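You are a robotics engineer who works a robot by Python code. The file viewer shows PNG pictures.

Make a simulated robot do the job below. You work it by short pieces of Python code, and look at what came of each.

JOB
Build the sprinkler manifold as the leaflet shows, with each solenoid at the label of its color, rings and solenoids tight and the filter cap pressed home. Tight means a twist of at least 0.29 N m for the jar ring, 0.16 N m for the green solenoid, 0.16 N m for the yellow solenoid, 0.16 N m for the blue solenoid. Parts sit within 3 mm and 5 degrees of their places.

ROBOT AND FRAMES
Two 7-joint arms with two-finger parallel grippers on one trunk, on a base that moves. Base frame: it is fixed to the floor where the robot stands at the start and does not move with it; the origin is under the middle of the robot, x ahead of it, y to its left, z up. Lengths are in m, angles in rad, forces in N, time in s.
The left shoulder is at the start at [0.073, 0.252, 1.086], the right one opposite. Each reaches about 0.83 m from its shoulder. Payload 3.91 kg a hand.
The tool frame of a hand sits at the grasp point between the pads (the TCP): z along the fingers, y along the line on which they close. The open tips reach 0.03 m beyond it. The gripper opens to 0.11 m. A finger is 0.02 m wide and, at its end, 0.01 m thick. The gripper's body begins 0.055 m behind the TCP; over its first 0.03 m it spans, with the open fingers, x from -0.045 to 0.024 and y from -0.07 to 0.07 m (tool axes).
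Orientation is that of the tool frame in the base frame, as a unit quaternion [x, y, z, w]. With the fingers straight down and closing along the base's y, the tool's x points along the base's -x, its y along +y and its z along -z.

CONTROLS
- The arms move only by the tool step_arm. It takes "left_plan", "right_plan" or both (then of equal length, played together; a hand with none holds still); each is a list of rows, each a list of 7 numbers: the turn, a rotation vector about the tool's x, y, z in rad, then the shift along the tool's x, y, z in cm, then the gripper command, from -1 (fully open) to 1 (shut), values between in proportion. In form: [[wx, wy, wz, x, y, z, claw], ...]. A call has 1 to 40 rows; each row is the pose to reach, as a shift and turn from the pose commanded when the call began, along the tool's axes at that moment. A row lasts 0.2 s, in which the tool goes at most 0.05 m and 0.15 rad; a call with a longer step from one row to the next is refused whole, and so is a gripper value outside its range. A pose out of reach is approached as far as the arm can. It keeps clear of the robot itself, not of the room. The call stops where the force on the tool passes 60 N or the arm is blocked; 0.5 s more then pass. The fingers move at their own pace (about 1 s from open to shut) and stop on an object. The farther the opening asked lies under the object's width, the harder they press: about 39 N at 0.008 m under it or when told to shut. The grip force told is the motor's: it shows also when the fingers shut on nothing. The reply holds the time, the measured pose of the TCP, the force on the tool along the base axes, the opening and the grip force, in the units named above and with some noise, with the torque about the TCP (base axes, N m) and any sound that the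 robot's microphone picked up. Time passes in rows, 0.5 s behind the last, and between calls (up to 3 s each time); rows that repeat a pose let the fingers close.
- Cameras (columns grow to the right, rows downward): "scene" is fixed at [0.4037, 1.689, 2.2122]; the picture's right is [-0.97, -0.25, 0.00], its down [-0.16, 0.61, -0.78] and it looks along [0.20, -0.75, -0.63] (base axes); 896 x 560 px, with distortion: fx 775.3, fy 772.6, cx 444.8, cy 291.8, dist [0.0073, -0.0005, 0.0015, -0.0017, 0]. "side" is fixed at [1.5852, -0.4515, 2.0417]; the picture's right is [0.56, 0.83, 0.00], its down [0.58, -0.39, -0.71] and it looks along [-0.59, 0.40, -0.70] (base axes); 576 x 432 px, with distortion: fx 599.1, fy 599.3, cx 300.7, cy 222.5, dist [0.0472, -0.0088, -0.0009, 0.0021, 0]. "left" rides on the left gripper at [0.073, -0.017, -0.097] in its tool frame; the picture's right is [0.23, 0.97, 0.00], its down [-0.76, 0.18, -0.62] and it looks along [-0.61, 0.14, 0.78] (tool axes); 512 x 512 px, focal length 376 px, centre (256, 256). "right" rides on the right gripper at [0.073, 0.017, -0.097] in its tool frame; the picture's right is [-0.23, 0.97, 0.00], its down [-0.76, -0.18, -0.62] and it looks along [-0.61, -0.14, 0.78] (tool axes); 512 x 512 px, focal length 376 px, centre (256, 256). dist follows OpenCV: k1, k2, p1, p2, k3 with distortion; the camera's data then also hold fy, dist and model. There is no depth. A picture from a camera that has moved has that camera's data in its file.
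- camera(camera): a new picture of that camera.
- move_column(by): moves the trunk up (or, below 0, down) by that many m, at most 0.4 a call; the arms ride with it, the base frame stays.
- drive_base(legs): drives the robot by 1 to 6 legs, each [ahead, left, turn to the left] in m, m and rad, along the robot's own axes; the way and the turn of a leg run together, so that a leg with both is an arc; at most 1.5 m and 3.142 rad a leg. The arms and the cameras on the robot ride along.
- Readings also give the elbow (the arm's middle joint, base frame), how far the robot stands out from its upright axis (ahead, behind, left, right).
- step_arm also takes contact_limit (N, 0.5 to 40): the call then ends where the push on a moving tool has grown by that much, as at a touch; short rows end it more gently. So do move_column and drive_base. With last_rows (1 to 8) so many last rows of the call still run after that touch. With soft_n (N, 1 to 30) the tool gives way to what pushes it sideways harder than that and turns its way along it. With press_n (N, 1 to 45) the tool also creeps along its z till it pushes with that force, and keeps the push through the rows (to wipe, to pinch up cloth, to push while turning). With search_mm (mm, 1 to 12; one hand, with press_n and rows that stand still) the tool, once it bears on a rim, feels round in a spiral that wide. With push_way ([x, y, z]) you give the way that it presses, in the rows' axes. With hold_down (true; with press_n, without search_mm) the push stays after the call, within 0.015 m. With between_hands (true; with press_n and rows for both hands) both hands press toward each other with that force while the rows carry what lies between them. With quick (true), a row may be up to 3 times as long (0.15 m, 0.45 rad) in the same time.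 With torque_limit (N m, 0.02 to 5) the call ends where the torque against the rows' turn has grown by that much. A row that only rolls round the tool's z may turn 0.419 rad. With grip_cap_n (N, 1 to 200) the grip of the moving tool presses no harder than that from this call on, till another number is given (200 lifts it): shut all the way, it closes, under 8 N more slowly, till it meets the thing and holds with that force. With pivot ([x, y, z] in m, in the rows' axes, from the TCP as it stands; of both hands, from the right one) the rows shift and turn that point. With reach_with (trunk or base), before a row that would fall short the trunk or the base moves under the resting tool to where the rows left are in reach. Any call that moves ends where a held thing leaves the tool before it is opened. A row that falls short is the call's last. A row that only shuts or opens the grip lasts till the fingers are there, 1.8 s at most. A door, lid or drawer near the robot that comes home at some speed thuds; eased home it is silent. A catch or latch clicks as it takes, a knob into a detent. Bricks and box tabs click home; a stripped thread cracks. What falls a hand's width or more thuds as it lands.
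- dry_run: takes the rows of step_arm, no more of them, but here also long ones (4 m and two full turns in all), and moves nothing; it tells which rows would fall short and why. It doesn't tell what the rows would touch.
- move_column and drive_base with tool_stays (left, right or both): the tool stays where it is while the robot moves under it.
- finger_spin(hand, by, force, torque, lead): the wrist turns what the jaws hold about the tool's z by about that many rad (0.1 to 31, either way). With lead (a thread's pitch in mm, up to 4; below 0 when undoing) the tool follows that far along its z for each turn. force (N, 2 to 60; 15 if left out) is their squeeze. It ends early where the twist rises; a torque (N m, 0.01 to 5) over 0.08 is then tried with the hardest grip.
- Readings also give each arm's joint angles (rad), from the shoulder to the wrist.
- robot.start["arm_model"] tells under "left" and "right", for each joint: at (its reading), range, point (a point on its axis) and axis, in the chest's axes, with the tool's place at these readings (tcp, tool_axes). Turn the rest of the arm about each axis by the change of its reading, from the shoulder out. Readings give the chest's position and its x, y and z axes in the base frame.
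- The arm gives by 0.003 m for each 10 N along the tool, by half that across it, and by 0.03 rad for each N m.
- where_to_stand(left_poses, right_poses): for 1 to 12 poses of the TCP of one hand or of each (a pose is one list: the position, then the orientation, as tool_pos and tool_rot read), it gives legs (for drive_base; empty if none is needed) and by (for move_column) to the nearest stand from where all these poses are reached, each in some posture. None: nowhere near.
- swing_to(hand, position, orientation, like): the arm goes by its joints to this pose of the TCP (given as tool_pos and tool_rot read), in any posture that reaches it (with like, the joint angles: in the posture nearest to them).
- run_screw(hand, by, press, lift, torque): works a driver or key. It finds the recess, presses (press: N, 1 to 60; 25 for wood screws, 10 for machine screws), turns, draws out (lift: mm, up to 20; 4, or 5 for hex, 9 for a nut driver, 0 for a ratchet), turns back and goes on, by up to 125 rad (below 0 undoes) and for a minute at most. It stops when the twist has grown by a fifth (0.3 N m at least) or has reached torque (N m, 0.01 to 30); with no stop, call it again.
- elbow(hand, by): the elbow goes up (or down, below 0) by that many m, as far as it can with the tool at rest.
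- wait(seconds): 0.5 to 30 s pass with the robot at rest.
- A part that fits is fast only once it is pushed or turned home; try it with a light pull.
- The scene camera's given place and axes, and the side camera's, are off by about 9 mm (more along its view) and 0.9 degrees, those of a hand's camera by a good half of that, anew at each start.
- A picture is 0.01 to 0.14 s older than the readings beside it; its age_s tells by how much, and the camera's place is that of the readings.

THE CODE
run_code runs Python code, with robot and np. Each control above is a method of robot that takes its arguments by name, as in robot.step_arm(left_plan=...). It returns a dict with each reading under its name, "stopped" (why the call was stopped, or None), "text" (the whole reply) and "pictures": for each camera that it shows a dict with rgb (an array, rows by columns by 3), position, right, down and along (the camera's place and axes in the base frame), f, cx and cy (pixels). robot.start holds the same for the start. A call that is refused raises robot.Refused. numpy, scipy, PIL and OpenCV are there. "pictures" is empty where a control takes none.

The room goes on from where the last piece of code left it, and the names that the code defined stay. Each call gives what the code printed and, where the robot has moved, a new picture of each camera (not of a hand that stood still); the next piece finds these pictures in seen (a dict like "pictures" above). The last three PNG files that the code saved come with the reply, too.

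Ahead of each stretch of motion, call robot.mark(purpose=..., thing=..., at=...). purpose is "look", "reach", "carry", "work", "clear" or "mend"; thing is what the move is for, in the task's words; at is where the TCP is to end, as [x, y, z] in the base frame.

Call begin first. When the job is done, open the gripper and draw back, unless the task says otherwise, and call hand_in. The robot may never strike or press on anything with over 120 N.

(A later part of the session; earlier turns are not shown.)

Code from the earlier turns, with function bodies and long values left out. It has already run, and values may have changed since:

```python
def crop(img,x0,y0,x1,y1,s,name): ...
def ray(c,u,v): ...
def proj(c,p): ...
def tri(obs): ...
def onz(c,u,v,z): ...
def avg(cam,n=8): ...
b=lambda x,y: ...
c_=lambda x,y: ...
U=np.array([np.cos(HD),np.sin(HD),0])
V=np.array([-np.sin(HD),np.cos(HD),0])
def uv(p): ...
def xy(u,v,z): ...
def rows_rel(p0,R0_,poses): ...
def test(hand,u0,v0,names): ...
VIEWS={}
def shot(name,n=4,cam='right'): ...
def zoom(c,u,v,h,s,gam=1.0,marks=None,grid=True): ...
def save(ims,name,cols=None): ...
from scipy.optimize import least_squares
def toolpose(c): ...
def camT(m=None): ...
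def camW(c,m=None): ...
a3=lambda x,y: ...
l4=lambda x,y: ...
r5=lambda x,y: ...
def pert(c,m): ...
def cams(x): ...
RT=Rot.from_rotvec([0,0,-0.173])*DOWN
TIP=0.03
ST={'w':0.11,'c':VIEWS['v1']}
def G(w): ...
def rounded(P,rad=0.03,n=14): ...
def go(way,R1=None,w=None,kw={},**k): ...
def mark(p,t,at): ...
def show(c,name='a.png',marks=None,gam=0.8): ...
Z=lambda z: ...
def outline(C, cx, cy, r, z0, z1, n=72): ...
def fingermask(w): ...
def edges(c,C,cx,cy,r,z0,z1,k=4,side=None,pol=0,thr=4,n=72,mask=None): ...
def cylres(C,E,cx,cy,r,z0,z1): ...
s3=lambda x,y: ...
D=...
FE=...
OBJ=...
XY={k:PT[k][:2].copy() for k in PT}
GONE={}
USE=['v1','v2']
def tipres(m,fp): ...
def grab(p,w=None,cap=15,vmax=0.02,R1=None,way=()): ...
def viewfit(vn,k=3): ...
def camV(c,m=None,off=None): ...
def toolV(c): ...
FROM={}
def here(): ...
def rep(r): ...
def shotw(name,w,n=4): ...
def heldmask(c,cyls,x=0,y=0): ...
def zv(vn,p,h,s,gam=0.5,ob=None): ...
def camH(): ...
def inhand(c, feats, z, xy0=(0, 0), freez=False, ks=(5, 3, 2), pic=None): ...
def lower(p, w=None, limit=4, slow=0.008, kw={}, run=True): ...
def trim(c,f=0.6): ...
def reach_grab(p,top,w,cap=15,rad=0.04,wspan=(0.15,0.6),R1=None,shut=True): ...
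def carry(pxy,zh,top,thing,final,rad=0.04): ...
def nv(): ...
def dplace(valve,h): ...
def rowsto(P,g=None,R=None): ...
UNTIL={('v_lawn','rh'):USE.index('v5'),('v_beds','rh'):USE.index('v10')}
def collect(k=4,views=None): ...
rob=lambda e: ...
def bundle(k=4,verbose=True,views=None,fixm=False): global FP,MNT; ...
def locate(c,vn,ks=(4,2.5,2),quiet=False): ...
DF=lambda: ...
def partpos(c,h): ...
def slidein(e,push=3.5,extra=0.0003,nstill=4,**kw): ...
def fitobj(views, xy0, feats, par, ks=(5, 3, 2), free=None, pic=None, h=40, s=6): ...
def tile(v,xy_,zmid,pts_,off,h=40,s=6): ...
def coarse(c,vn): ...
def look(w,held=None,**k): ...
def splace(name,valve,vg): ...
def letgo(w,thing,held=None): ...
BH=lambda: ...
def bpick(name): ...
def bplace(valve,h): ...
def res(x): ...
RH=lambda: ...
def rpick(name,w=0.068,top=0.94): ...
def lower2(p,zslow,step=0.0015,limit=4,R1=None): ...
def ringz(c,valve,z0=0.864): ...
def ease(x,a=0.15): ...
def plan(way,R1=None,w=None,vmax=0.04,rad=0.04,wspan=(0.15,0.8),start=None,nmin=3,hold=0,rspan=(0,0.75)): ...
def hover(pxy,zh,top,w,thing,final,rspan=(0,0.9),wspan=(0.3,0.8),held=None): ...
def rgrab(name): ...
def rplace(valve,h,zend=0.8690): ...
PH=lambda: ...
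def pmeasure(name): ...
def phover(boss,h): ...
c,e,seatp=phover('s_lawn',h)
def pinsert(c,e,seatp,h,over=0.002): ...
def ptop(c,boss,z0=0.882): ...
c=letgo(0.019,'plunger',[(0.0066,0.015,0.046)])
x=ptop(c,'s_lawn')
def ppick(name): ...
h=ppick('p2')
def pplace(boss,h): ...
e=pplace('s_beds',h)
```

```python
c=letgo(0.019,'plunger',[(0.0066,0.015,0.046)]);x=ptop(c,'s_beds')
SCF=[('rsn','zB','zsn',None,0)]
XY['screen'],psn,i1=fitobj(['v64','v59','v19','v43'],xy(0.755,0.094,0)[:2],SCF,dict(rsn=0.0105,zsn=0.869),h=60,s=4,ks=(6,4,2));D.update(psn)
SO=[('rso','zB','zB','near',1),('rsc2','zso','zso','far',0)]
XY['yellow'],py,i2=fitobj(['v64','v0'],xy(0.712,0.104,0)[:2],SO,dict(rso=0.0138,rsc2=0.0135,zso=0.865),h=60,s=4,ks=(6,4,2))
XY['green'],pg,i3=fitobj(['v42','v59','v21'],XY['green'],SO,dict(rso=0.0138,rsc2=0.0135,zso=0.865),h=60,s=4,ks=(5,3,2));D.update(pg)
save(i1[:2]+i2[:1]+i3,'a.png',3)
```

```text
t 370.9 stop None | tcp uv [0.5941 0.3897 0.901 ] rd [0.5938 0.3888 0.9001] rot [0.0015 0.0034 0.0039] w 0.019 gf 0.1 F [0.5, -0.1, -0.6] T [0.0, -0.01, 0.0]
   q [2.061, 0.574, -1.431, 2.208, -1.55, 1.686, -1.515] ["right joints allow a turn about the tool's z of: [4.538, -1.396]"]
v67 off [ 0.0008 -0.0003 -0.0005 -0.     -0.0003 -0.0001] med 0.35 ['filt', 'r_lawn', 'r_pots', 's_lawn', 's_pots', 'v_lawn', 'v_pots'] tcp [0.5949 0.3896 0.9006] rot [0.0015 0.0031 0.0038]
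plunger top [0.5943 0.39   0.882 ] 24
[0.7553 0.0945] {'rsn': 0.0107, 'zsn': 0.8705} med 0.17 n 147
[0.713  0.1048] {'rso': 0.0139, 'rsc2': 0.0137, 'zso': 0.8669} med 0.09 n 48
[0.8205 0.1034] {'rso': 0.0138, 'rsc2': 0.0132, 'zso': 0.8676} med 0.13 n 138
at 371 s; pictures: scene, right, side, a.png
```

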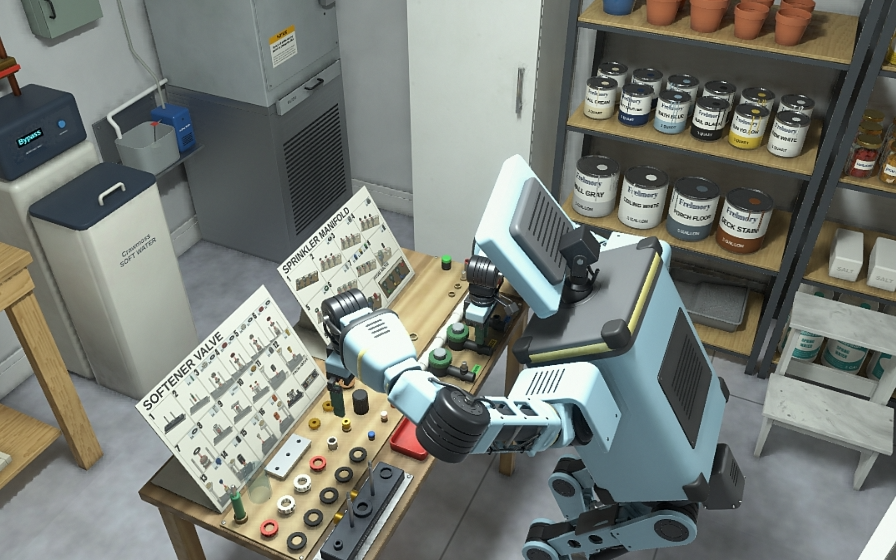

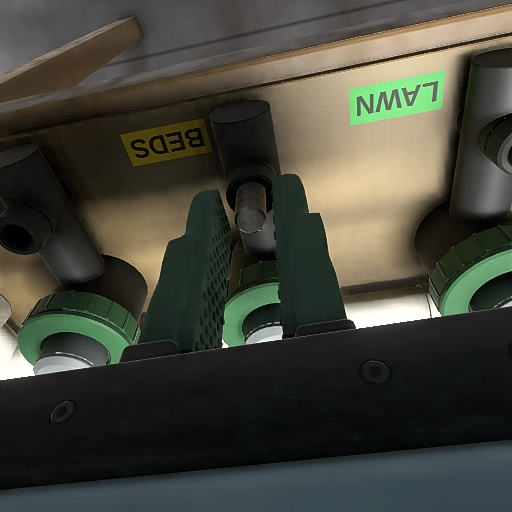

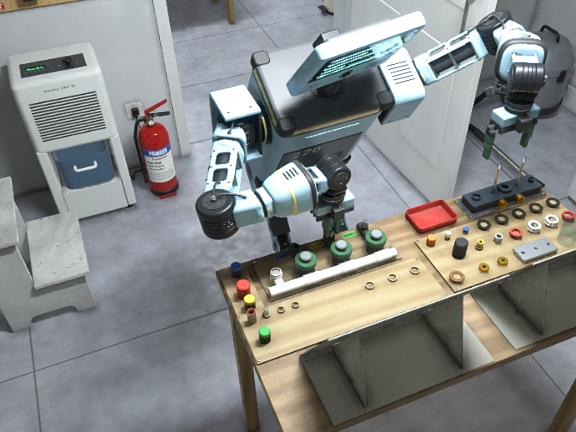

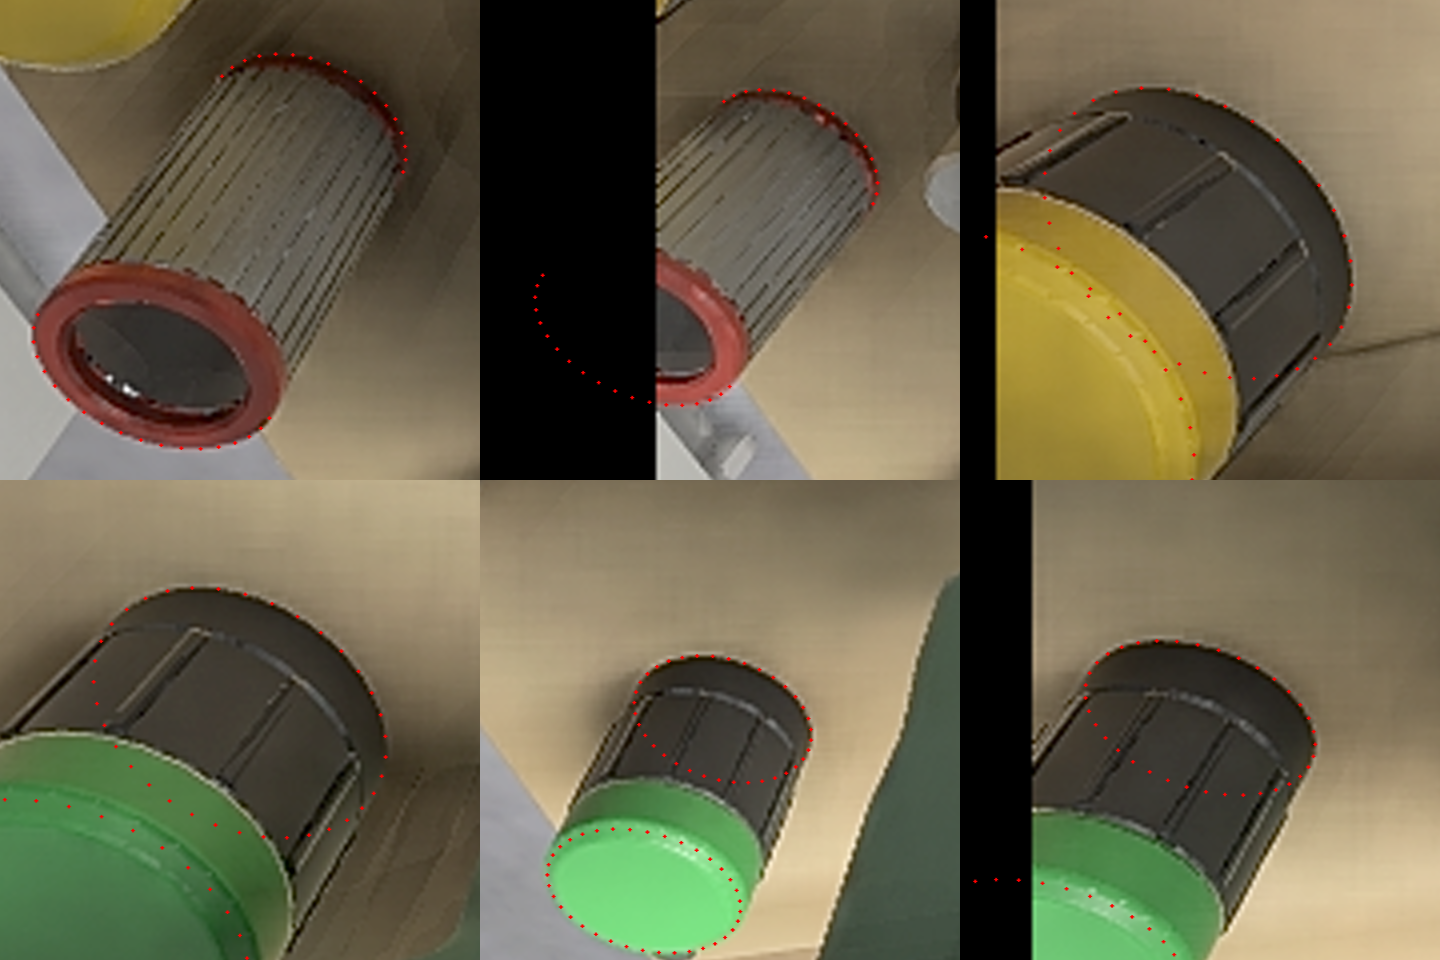

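```python
FE['sol']=SO;FE['screen']=SCF;OBJ['yellow']='sol';OBJ['screen']='screen'
p=np.r_[XY['p1'],0.8465+TIP];mark('reach','plunger',p)
r=reach_grab(p,0.945,0.0225,cap=12,rad=0.033,wspan=(0.2,0.6));h=pmeasure('p1');vgp=ST['view']
assert 0.0105<r['right_grip_width']<0.0125 and np.linalg.norm(h[:2])<0.003
e=pplace('s_pots',h)
```

```text
t 375.8 stop None | tcp uv [0.7527 0.1328 0.8775] rd [0.7523 0.1312 0.8767] rot [-0.0034  0.0019 -0.0009] w 0.0111 gf 13.5 F [-1.8, -3.8, 1.2] T [-0.09, 0.07, -0.01]
   q [1.984, 1.016, -1.389, 1.669, -1.639, 1.641, -2.496] ["right joints allow a turn about the tool's z of: [5.411, -0.349]"]
v68 off [ 0.0001  0.0014  0.0007  0.0004 -0.0004  0.0006] med 0.2 ['pn1', 'pn2', 'pn3', 'screen', 'yellow'] tcp [0.7526 0.1343 0.8782] rot [-0.003   0.0016 -0.0003]
expected [ 0.0005 -0.0015 -0.0477]
in hand uvz [ 0.0004  0.0003 -0.0477] n [9] med 0.0
t 378.5 stop None | tcp uv [0.5921 0.2851 0.9214] rd [0.5916 0.2842 0.9209] rot [-0.0003 -0.0007 -0.0001] w 0.011 gf 13.5 F [0.4, 0.0, 0.4] T [0.03, -0.01, 0.0]
   q [2.061, 0.927, -1.354, 2.328, -1.484, 1.717, -1.737] ["right joints allow a turn about the tool's z of: [4.712, -1.222]"]
v69 off [ 0.  0. -0.  0.  0.  0.] med 0.31 ['filt', 'r_beds', 'r_pots', 's_beds', 's_pots', 'v_beds', 'yellow'] tcp [0.5921 0.2851 0.9214] rot [-0.0003 -0.0007 -0.0001]
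part - seat [ 0.0001 -0.0001  0.0197]
in hand uvz [ 0.0009 -0.0004 -0.0477] n [27] med 0.05
t 381.1 stop None | tcp uv [0.5925 0.2856 0.902 ] rd [0.593  0.2838 0.9009] rot [ 0.0005 -0.001   0.0001] w 0.0108 gf 13.0 F [-0.5, 0.6, 2.7] T [0.02, -0.03, 0.03]
   q [2.019, 0.93, -1.377, 2.334, -1.539, 1.693, -1.74] ["right joints allow a turn about the tool's z of: [4.712, -1.222]"]
v70 off [ 0.0003 -0.0003 -0.     -0.0001 -0.0002  0.0004] med 0.22 ['filt', 'r_beds', 's_beds', 'v_beds', 'yellow'] tcp [0.5928 0.2854 0.902 ] rot [ 0.0004 -0.0012  0.0005]
part - seat [ 0.001  -0.0001  0.0003] bottom 0.8543012128704663
at 381 s; pictures: scene, right, side, b.png, a.png
```

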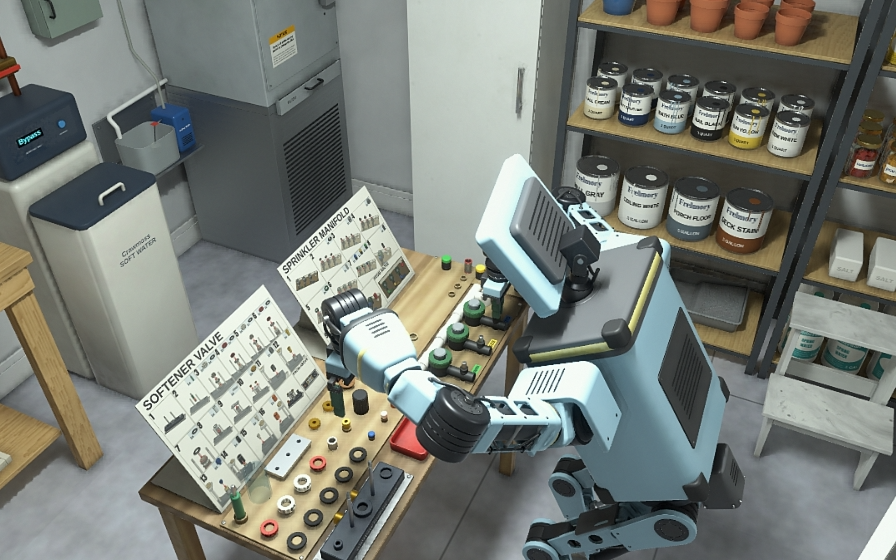

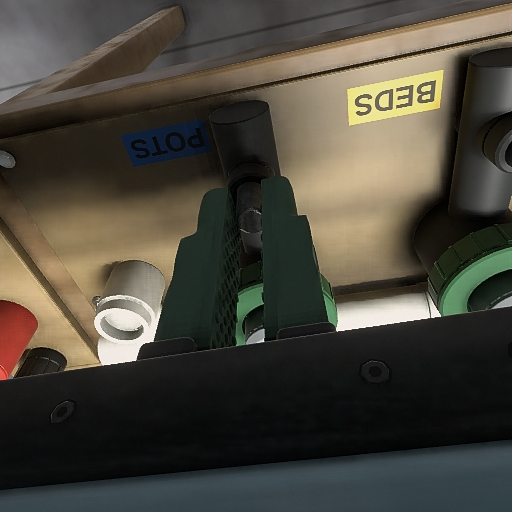

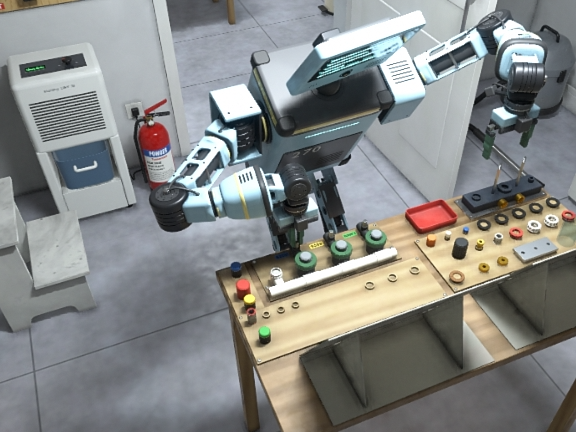

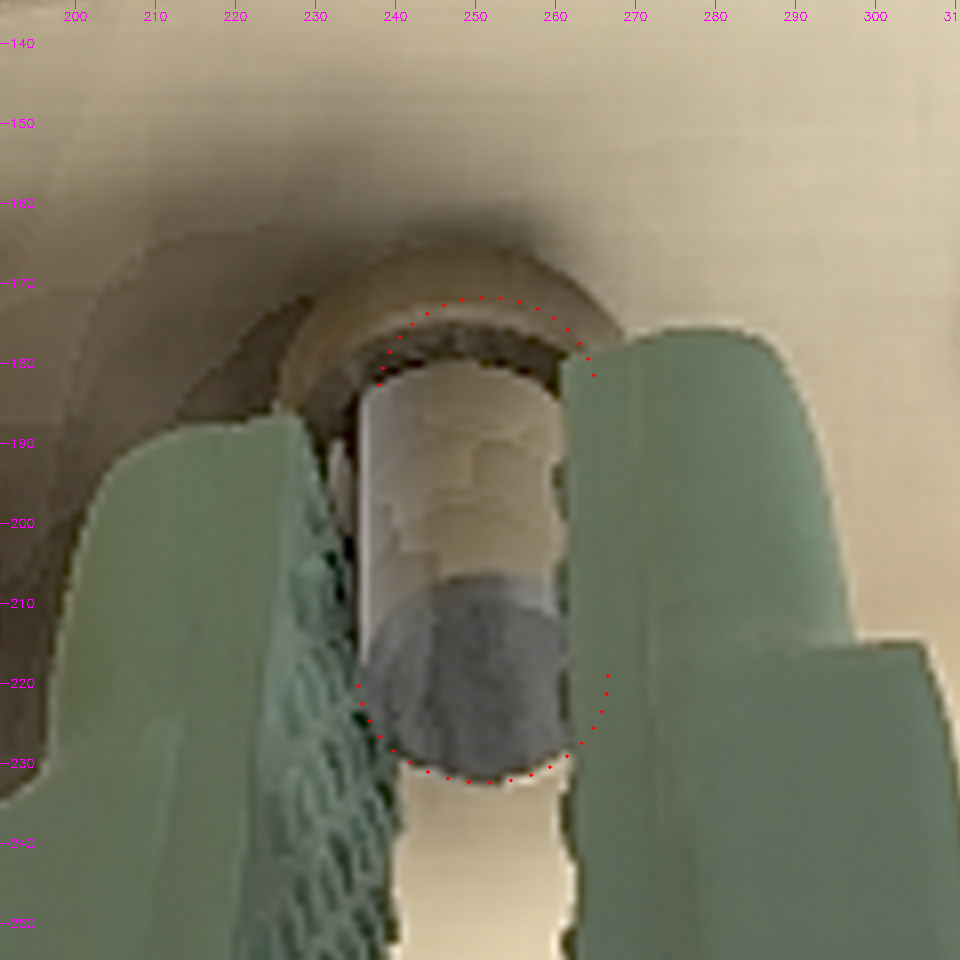

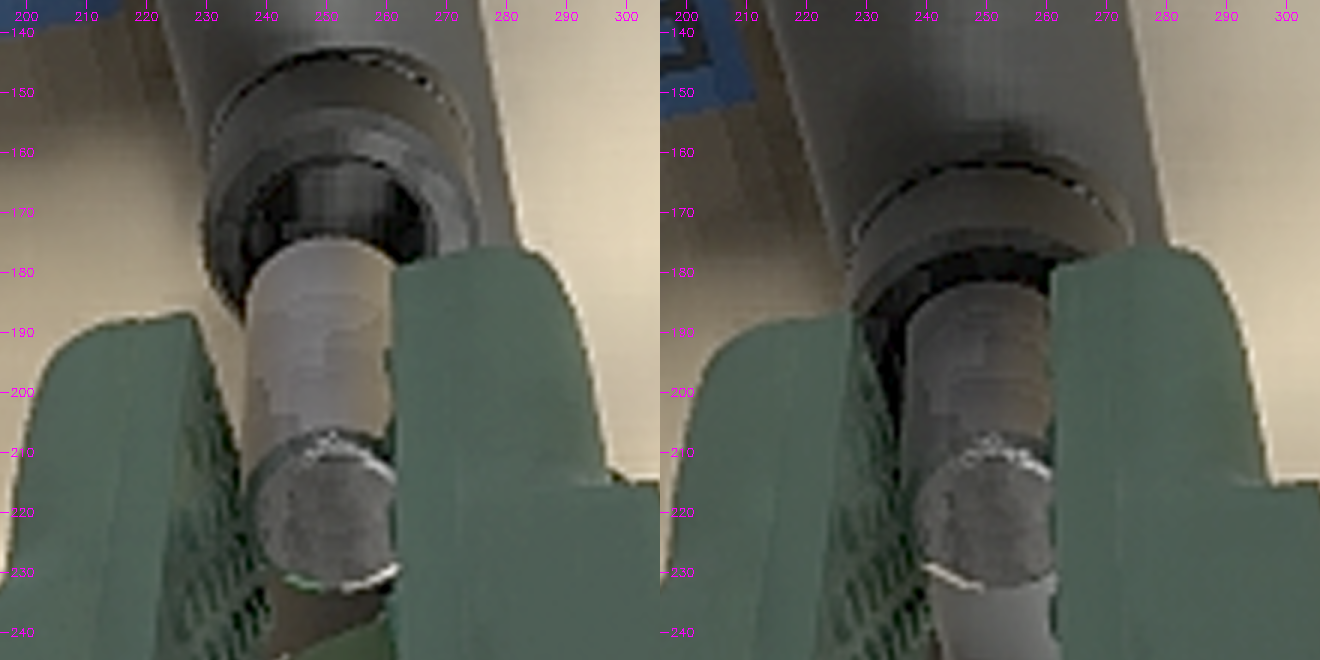

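```python
c=letgo(0.019,'plunger',[(0.0066,0.015,0.046)]);x=ptop(c,'s_pots');PTOP={'s_pots':x}
v=VIEWS['v18'];v.pop('mask',None);locate(v,'v18',ks=(5,3,2))
XY['blue'],_,i1=fitobj(['v18','v0'],xy(0.591,0.108,0)[:2],SO,{},h=80,s=3)
p=np.r_[XY['blue'],0.854+TIP]
c=hover(p[:2],0.912,0.935,0.044,'blue solenoid',p,wspan=(0.25,0.8))
XY['blue'],_,i2=fitobj([c['name']],XY['blue'],SO,{},h=80,s=3)
save(i1+i2,'a.png')
```

```text
t 381.7 stop None | tcp uv [0.5927 0.2852 0.902 ] rd [0.5918 0.2834 0.9005] rot [ 0.0021 -0.0006 -0.0001] w 0.0189 gf 0.0 F [-0.2, -0.1, -0.6] T [0.01, -0.04, 0.04]
   q [2.018, 0.93, -1.379, 2.335, -1.543, 1.691, -1.74] ["right joints allow a turn about the tool's z of: [4.712, -1.222]"]
v71 off [ 0.0001  0.     -0.001  -0.0005  0.0001  0.0007] med 0.23 ['filt', 'r_beds', 's_beds', 'v_beds', 'yellow'] tcp [0.5928 0.2852 0.901 ] rot [ 0.0016 -0.0005  0.0006]
plunger top [0.5926 0.2855 0.8824] 26
v18 off [ 0.0002  0.0001  0.0002  0.0001 -0.0001 -0.    ] med 0.28 ['filt'] tcp [0.6309 0.1012 0.8686] rot [0.0024 0.0005 0.0034]
[0.5918 0.1077] {} med 0.2 n 85
t 384.1 stop None | tcp uv [0.5921 0.1066 0.9129] rd [0.5912 0.1052 0.9129] rot [ 0.0007 -0.0036  0.0019] w 0.044 gf 0.1 F [-0.1, 0.4, -0.3] T [0.0, 0.0, -0.03]
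   q [1.943, 1.466, -1.283, 2.253, -1.515, 1.667, -2.354] ["right joints allow a turn about the tool's z of: [5.236, -0.524]"]
elbow [0.3327, -0.1559, 1.0686] quat [0.086, 0.996, 0.002, 0.001]
v72 off [ 0.0003  0.0019  0.0002  0.0008 -0.0001  0.0006] med 0.19 ['filt'] tcp [0.592  0.1087 0.9131] rot [ 0.0015 -0.0037  0.0026]
[0.5921 0.1109] {} med 0.28 n 46
at 384 s; pictures: scene, right, side, a.png
```

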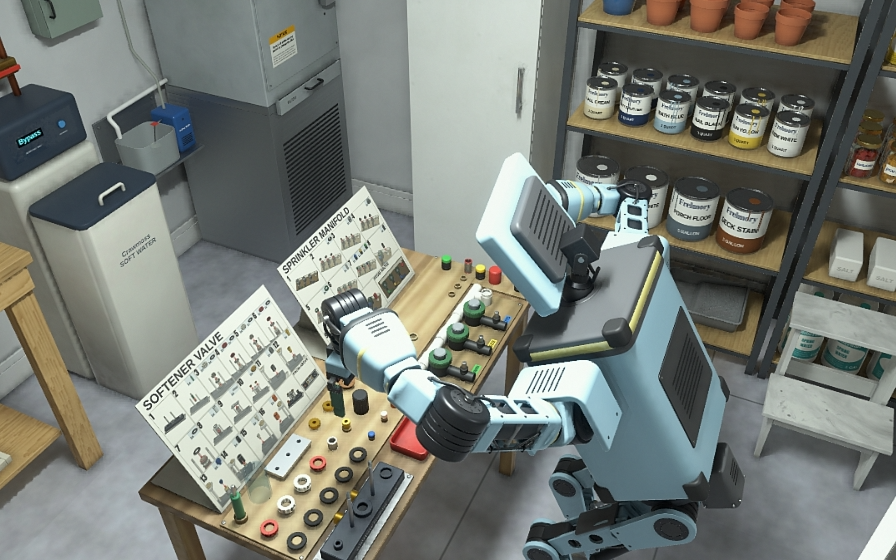

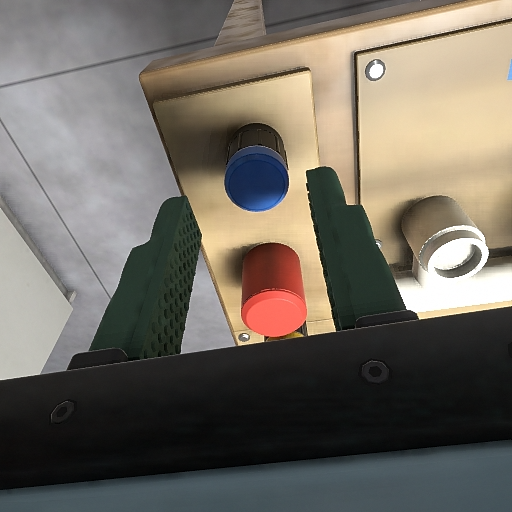

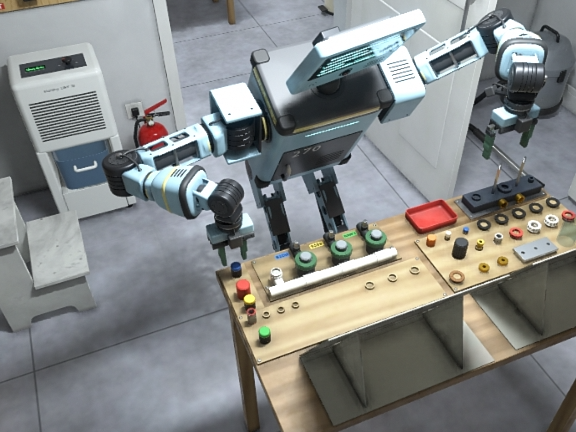

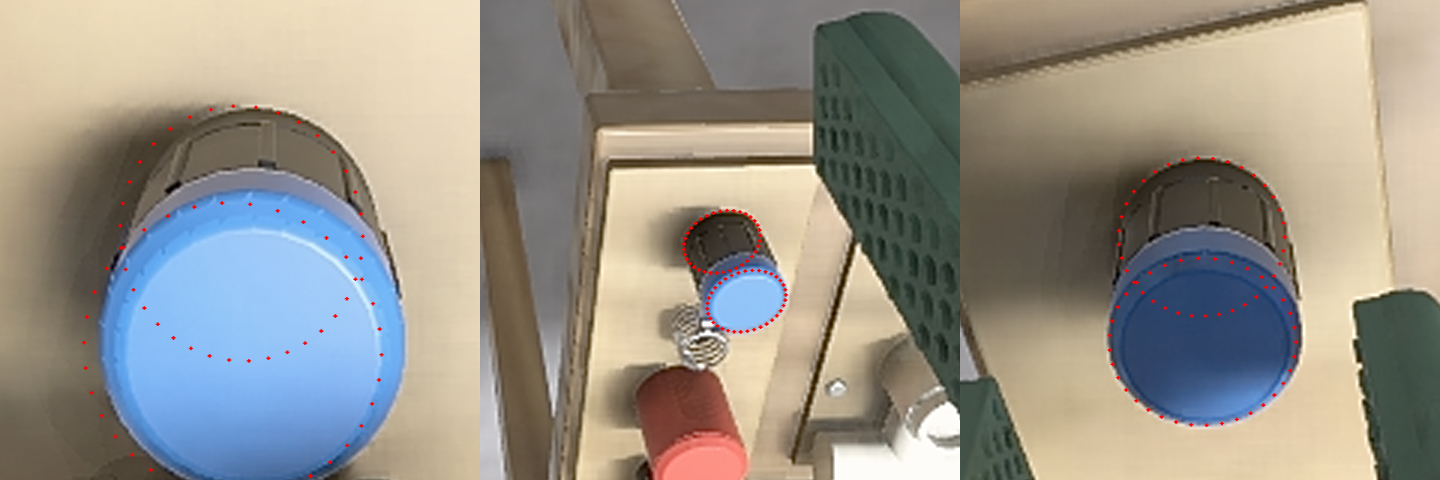

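```python
CF=[('rcp','zB','zB','near',1),('rcp2','zcp','zcp','far',0)]
XY['red'],pc_,i1=fitobj([c['name'],'v0'],xy(0.669,0.104,0)[:2],CF,dict(rcp=0.0175,rcp2=0.017,zcp=0.873),h=70,s=3,ks=(8,5,3,2));D.update(pc_)
FE['cap']=CF;OBJ['red']='cap';FROM['red']=USE.index(c['name'])
LS=D['zso']-D['zB']
SH=lambda:[(D['rso'],0,0,'near',0),(D['rsc2'],LS,LS,'far',0)]
def sgrab(name):
    p=np.r_[XY[name],0.854+TIP]+0.0008*U
    r=grab(p,cap=20);ST['Rc']=RT;GONE[name]=len(USE)
    c=look(0.028,[(0.0155,0.015,0.054)]);d=np.r_[XY[name],D['zB']]-toolV(c)[0];print('expected',uv(d))
    h=inhand(c,SH(),d[2],xy0=(d-V*(d@V-0.0003))[:2],ks=(4,2.5,2));inhand(c,SH(),d[2],xy0=h[:2],ks=(2,),freez=True)
    im=zoom(c,251,195,70,5,0.6,[outline(camH(),h[0],h[1],D['rso'],h[2],h[2],36)[0],outline(camH(),h[0],h[1],D['rsc2'],h[2]+LS,h[2]+LS,36)[0]]);return h,im
def shover(boss,h,thing):
    seatp=np.r_[XY[boss],0.857];pf=seatp-h
    carry(pf[:2],0.889-h[2],0.903-h[2],thing,pf+Z(0.005),rad=0.03)
    HM=[(0.0152,-h[2]-LS-0.001,-h[2])]
    c=look(0.028,HM);e=partpos(c,h)-seatp;print('part - seat',uv(e));C=camV(c)
    im=zoom(c,251,185,70,5,0.6,[outline(camH(),h[0],h[1],D['rso'],h[2],h[2],36)[0],outline(C,*XY[boss],D['rbo'],D['zbo'],D['zbo'],36)[0]])
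    return c,e,seatp,HM,im
h,im1=sgrab('blue')
assert np.linalg.norm(h[:2])<0.003 and abs(h[2]+0.053)<0.003
c,e,seatp,HM,im2=shover('s_pots',h,'blue solenoid')
save([im1,im2,i1[0]],'a.png')
```

```text
[0.6718 0.1031] {'rcp': 0.0217, 'rcp2': 0.0169, 'zcp': 0.8701} med 0.34 n 77
t 386.5 stop None | tcp uv [0.593  0.1094 0.8829] rd [0.5918 0.1089 0.8826] rot [ 0.0026 -0.0015  0.0012] w 0.0275 gf 19.1 F [-0.7, -0.3, 0.1] T [0.0, -0.02, -0.01]
   q [1.878, 1.463, -1.318, 2.258, -1.583, 1.593, -2.349] ["right joints allow a turn about the tool's z of: [5.236, -0.524]"]
v73 off [ 0.0005  0.0017  0.0008  0.0007 -0.0004  0.0005] med 0.23 ['filt', 'red'] tcp [0.5932 0.1112 0.8838] rot [ 0.0033 -0.0019  0.0017]
expected [-0.0011 -0.0004 -0.0522]
in hand uvz [-0.0011  0.0002 -0.0522] n [38, 27] med 0.11
in hand uvz [-0.0009  0.0002 -0.0525] n [38, 27] med 0.17
t 388.9 stop None | tcp uv [0.5924 0.2839 0.9401] rd [0.5922 0.2833 0.9413] rot [ 0.0021 -0.0019  0.0026] w 0.0274 gf 18.5 F [-0.2, -0.6, -0.3] T [-0.01, 0.01, 0.01]
   q [2.119, 0.927, -1.335, 2.32, -1.417, 1.738, -1.738] ["right joints allow a turn about the tool's z of: [4.712, -1.222]"]
v74 off [-0.0004 -0.0001  0.0006 -0.0007  0.0003 -0.0002] med 0.22 ['filt', 'pn1', 'pn3', 'r_beds', 'r_pots', 'red', 's_beds', 's_pots', 'screen', 'v_beds', 'yellow'] tcp [0.5921 0.2837 0.9407] rot [ 0.0015 -0.0015  0.0024]
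part - seat [-0.0016 -0.0015  0.0315]
at 389 s; pictures: scene, right, side
```

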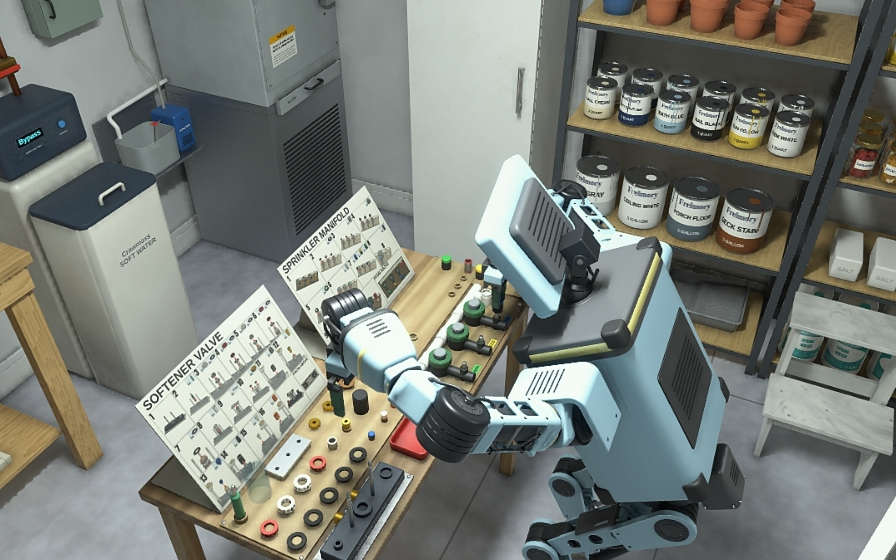

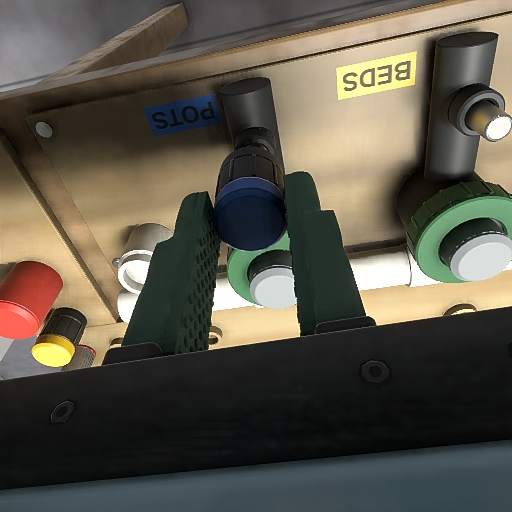

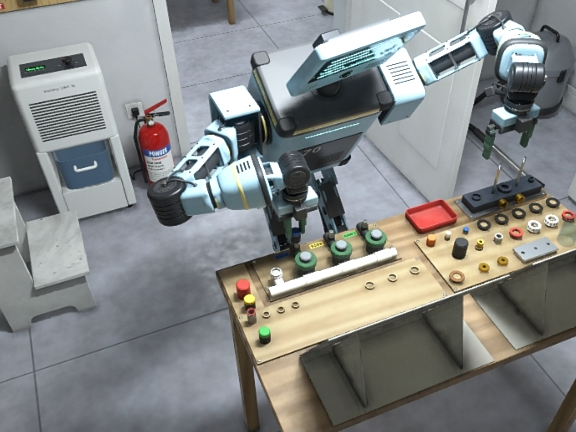

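```python
del OBJ['red']
vg=VIEWS['v73'];locate(vg,'v73',ks=(2.5,2));d=np.r_[XY['blue'],D['zB']]-toolV(vg)[0];print(uv(d))
c['ob']=locate(c,c['name'],ks=(2.5,2));e=partpos(c,h)-seatp;print(uv(e))
C=camV(c)
save([im1,zoom(c,251,175,70,5,0.5),zoom(c,251,175,70,5,0.5,[outline(camH(),h[0],h[1],D['rso'],h[2],h[2],36)[0],outline(C,*XY['s_pots'],0.0104,0.857,D['zbo'],36)[0]])],'a.png',2)
```

```text
v73 off [ 0.0005  0.0017  0.0008  0.0007 -0.0004  0.0005] med 0.17 ['filt'] tcp [0.5932 0.1113 0.8837] rot [ 0.0033 -0.0019  0.0017]
[-0.0011 -0.0004 -0.0522]
v74 off [-0.0004 -0.0001  0.0006 -0.0007  0.0003 -0.0003] med 0.21 ['filt', 'pn1', 'pn3', 'r_beds', 'r_pots', 's_beds', 's_pots', 'screen', 'v_beds', 'yellow'] tcp [0.592  0.2837 0.9407] rot [ 0.0015 -0.0015  0.0024]
[-0.0016 -0.0015  0.0315]
at 389 s; pictures: a.png
```

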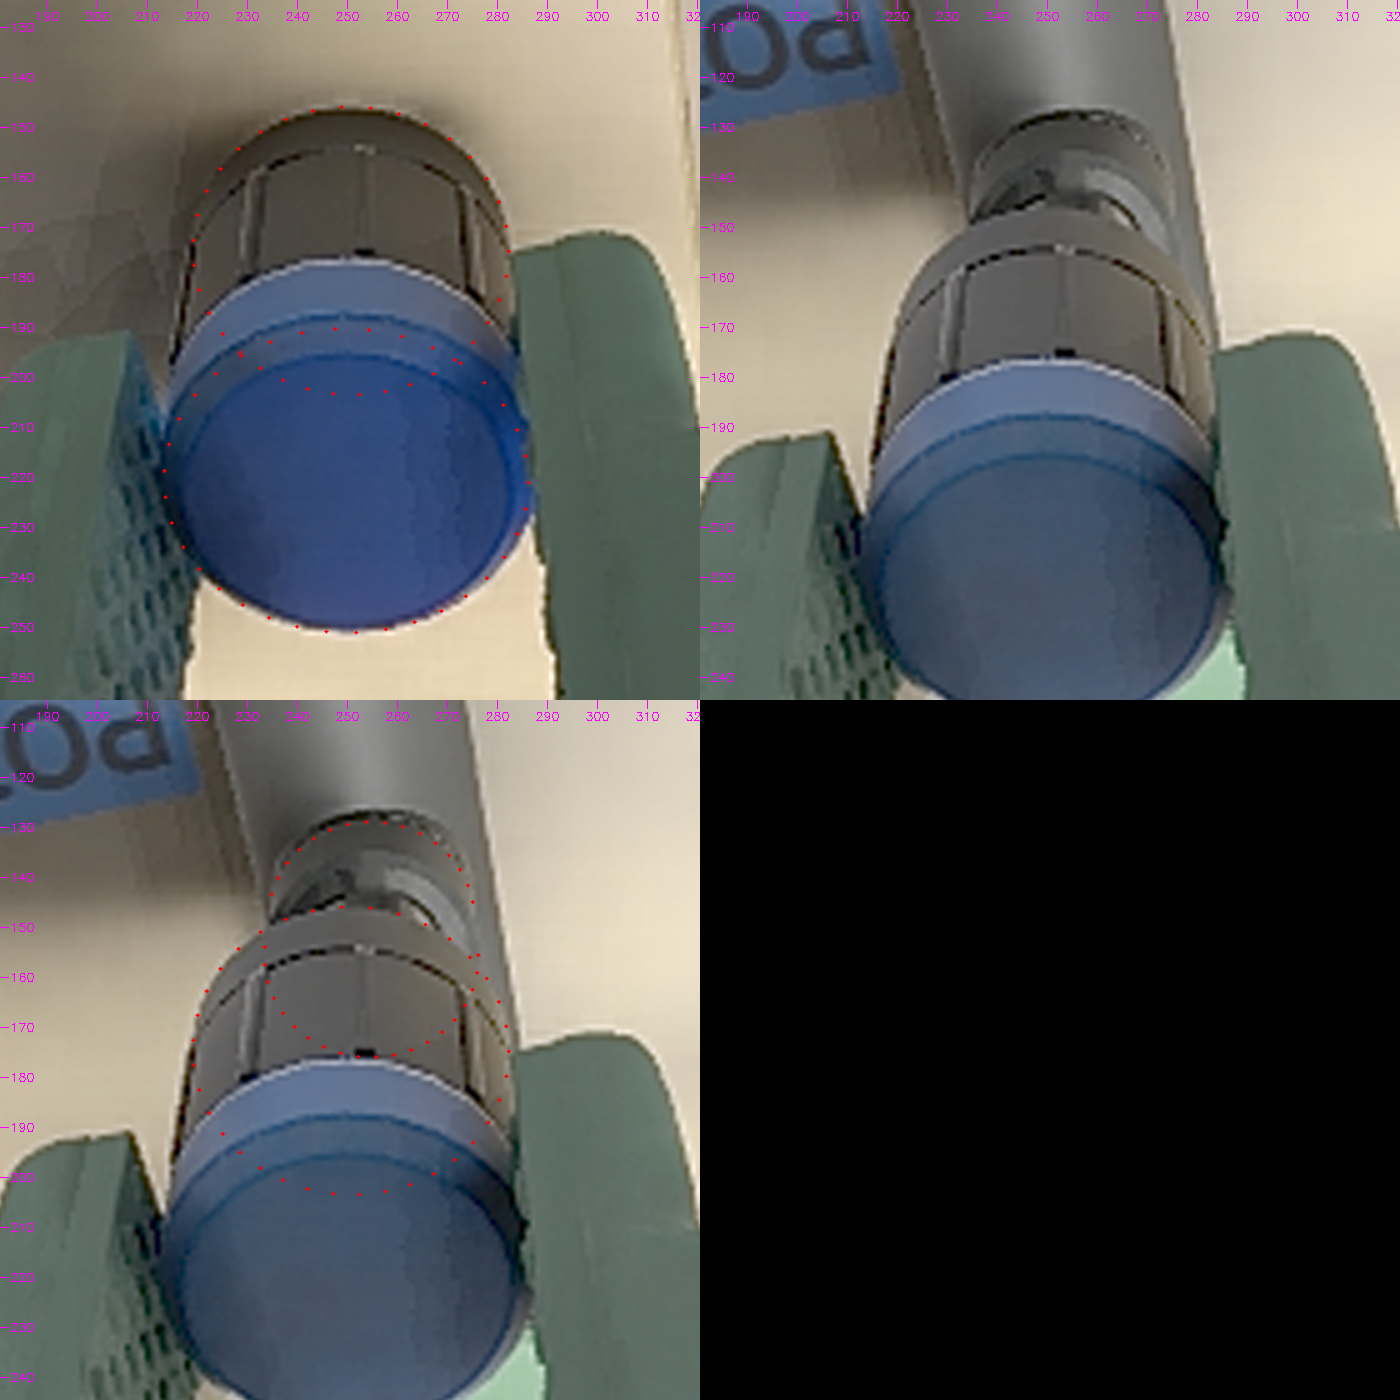

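```python
def sinsert(c,e,seatp,h,HM,zend=0.859,zslow=0.876):
    p=toolV(c)[0]-e+Z(zend-seatp[2])
    r=lower2(p,zslow-h[2],step=0.002)
    c2=look(0.028,HM);e=partpos(c2,h)-seatp;print('part - seat',uv(e),'bottom z',e[2]+seatp[2])
    inhand(c2,SH(),h[2],xy0=h[:2],ks=(2.5,2))
    save([zoom(c2,251,185,70,6,0.55)],'a.png');return e
UNTIL[('s_pots','rbo')]=len(USE)
e=sinsert(c,e,seatp,h,HM)
```

```text
t 391.7 stop stopped in row 11 (right hand): the force on the tool changed by as much as was asked; the commanded pose now lies on the row's line, as far along as the tool got | tcp uv [0.5939 0.2851 0.9191] rd [0.5936 0.2837 0.919 ] rot [ 0.0023 -0.0011  0.0033] w 0.0274 gf 19.4 F [-0.1, 0.7, 0.7] T [0.03, 0.02, -0.02]
   q [2.068, 0.93, -1.361, 2.325, -1.484, 1.71, -1.745] ["right joints allow a turn about the tool's z of: [4.712, -1.222]", "stopped in row 11 (right hand): the force on the tool changed by as much as was asked; the commanded pose now lies on the row's line, as far along as the tool got"]
v75 off [ 0.0002 -0.0006 -0.0005 -0.0006  0.0001 -0.0002] med 0.21 ['filt', 'r_beds', 'r_pots', 's_beds', 'v_beds', 'yellow'] tcp [0.5942 0.2845 0.9186] rot [ 0.0018 -0.001   0.003 ]
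part - seat [ 0.0005 -0.0007  0.0094] bottom z 0.8664063791510234
in hand uvz [-0.0009  0.0005 -0.0522] n [28, 26] med 0.31
at 392 s; pictures: scene, right, side, a.png
```

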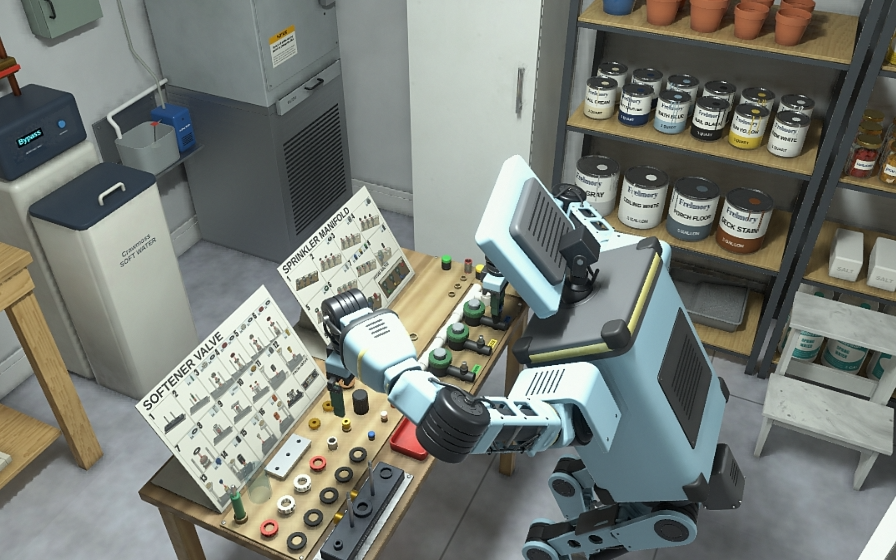

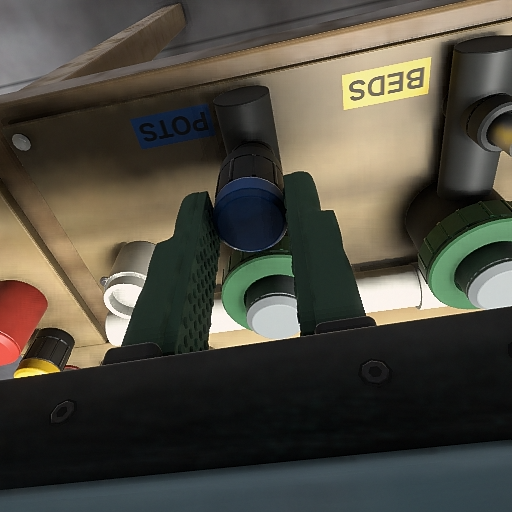

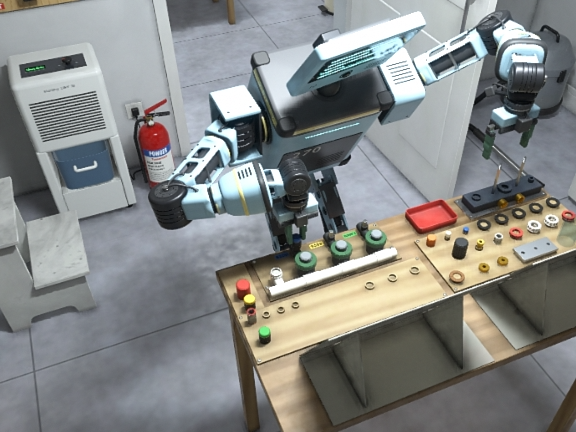

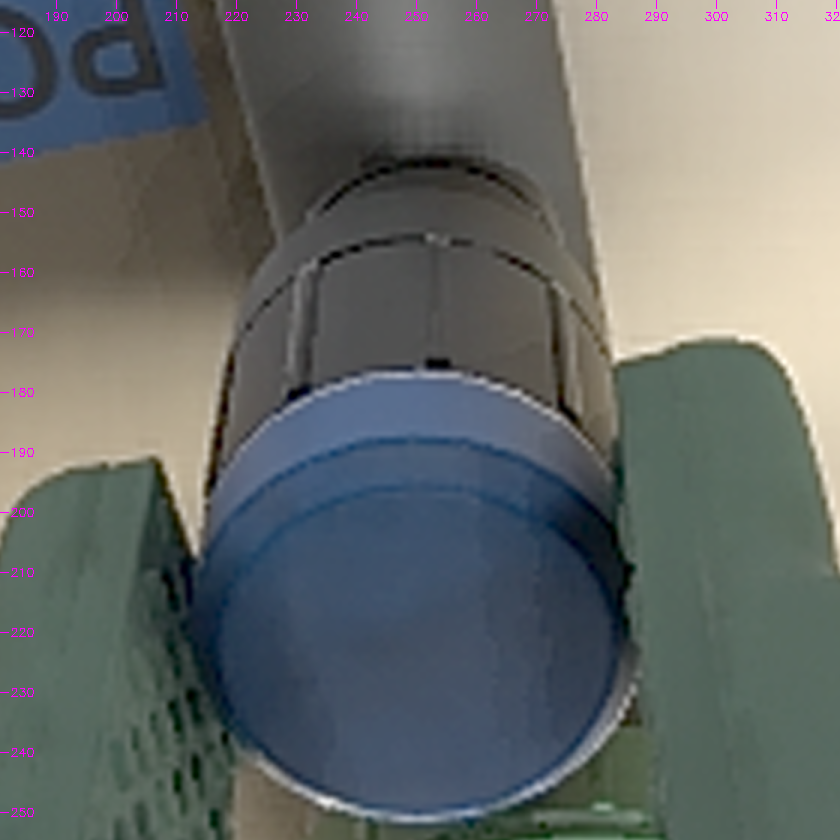

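```python
r=slidein(e,push=3,extra=0.0001,nstill=6)
c2=look(0.028,HM);e=partpos(c2,h)-seatp;print('part - seat',uv(e),'bottom z',e[2]+seatp[2])
inhand(c2,SH(),h[2],xy0=h[:2],ks=(2.5,2))
save([zoom(c2,251,185,70,6,0.55)],'a.png')
```

```text
t 393.6 stop None | tcp uv [0.592  0.2854 0.915 ] rd [0.5922 0.2839 0.9145] rot [ 0.0024 -0.0006  0.0014] w 0.0274 gf 19.2 F [-1.7, -1.5, 3.9] T [-0.02, 0.06, -0.02]
   q [2.061, 0.927, -1.365, 2.327, -1.494, 1.707, -1.742] ["right joints allow a turn about the tool's z of: [4.712, -1.222]"]
v76 off [ 0.0013 -0.0003 -0.0002 -0.0011 -0.0006  0.0013] med 0.24 ['filt', 'r_beds', 'r_pots', 's_beds', 'v_beds', 'yellow'] tcp [0.5935 0.2853 0.9149] rot [ 0.0013 -0.0013  0.0027]
part - seat [-0.0002  0.0001  0.0056] bottom z 0.862643400378092
in hand uvz [-0.0011  0.0003 -0.0522] n [35, 26] med 0.24
at 394 s; pictures: scene, right, side, a.png
```

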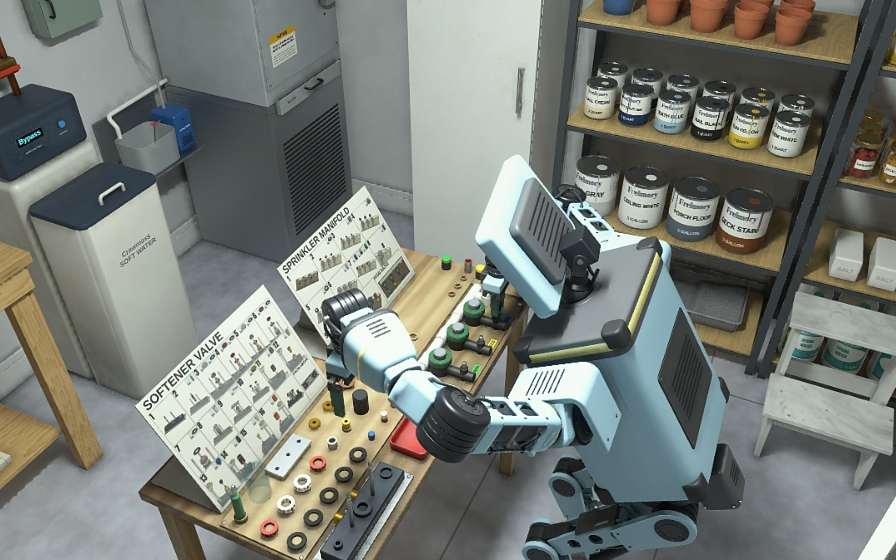

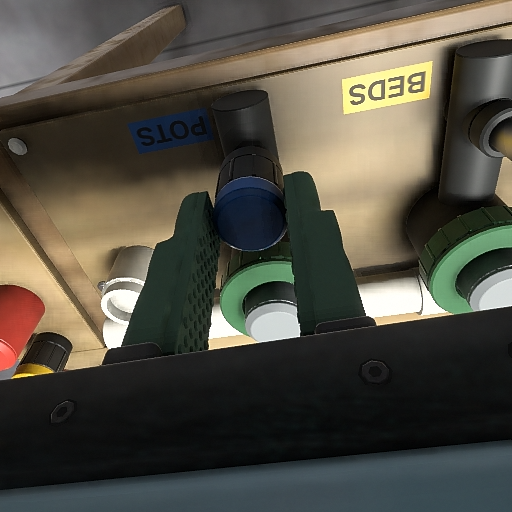

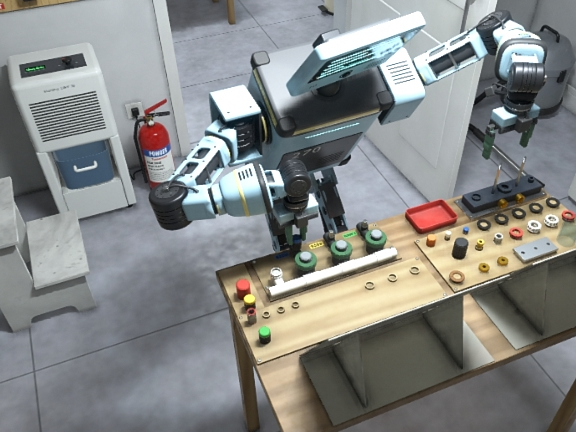

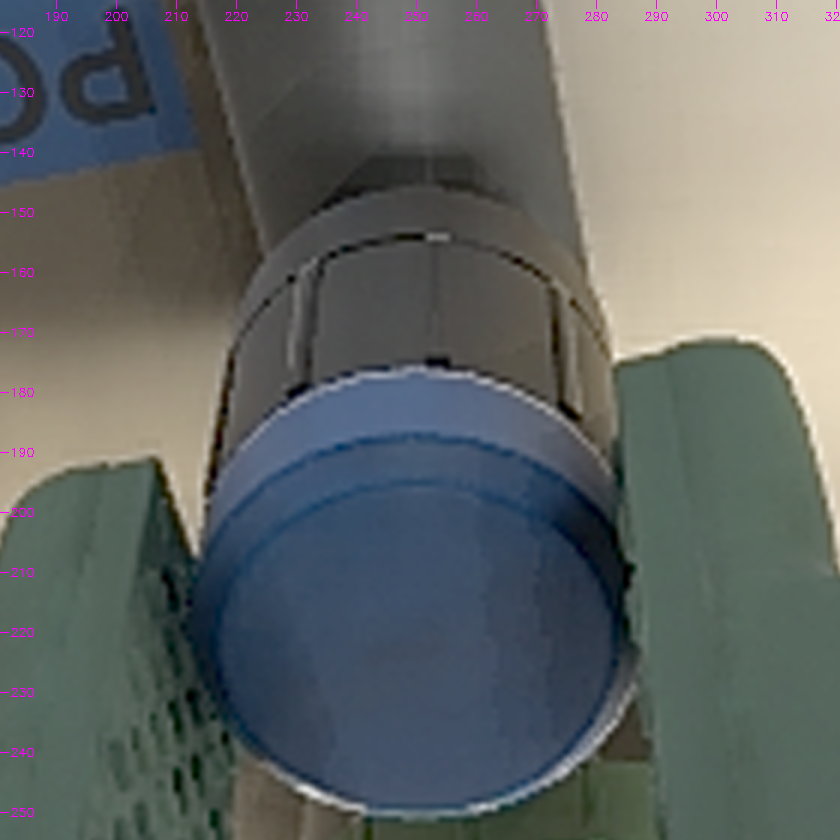

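```python
def solz(c,boss,z0=0.858):
    C=camV(c);x=np.r_[XY[boss],z0]
    for k in(7,3,2):
        E=edges(c,C,x[0],x[1],D['rsc2'],x[2]+LS,x[2]+LS,k=k,side='far',n=90,thr=3,mask=fingermask(c['w']))
        s=least_squares(lambda y:np.r_[rob(cylres(C,E,y[0],y[1],D['rsc2'],y[2]+LS,y[2]+LS)),(y[:2]-XY[boss])/0.0001],x,x_scale=0.001);x=s.x
    print('solenoid bottom',uv(x),len(E),np.median(np.abs(s.fun)).round(2))
    q=proj(C,x+Z(0.02));save([zoom(c,q[0],q[1],80,5,0.55,[outline(C,x[0],x[1],D['rsc2'],x[2]+LS,x[2]+LS,36)[0],outline(C,x[0],x[1],D['rso'],x[2],x[2],36)[0]])],'a.png');return x
p0,_=here();mark('work','blue solenoid',p0-Z(0.005))
r=robot.finger_spin(hand='right',by=23.0,force=15,torque=0.24,lead=1.75)
rep(r);print(r['right_elbow'],uv(np.array(r['right_elbow'])))
ST['w']=r['right_grip_width'];ST['Rc']=None
c=look(ST['w'],[(0.0155,0.013,0.055)]);x=solz(c,'s_pots')
```

```text
t 465.6 stop the twist at the wrist rose to the torque asked for | tcp uv [0.5936 0.2847 0.9114] rd [0.5915 0.2847 0.9102] rot [-0.0028 -0.0059 -1.2681] w 0.0427 gf 0.1 F [-1.2, 0.3, 0.4] T [0.0, -0.02, -0.01]
   q [1.648, 0.803, -0.909, 2.33, -1.618, 2.016, -0.466] ['fingers rolled: 18.762', 'strokes: 9', 'stopped: the twist at the wrist rose to the torque asked for']
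[0.5185, -0.0823, 0.9697] [0.5248 0.0145 0.9697]
v77 off [-0.0008 -0.0004 -0.0002 -0.0003  0.0001  0.    ] med 0.18 ['pn3', 'r_pots', 'v_pots'] tcp [0.5929 0.2842 0.9112] rot [-0.0032 -0.006  -1.2681]
solenoid bottom [0.5925 0.2855 0.8581] 44 0.46
at 466 s; pictures: scene, right, side, a.png
```

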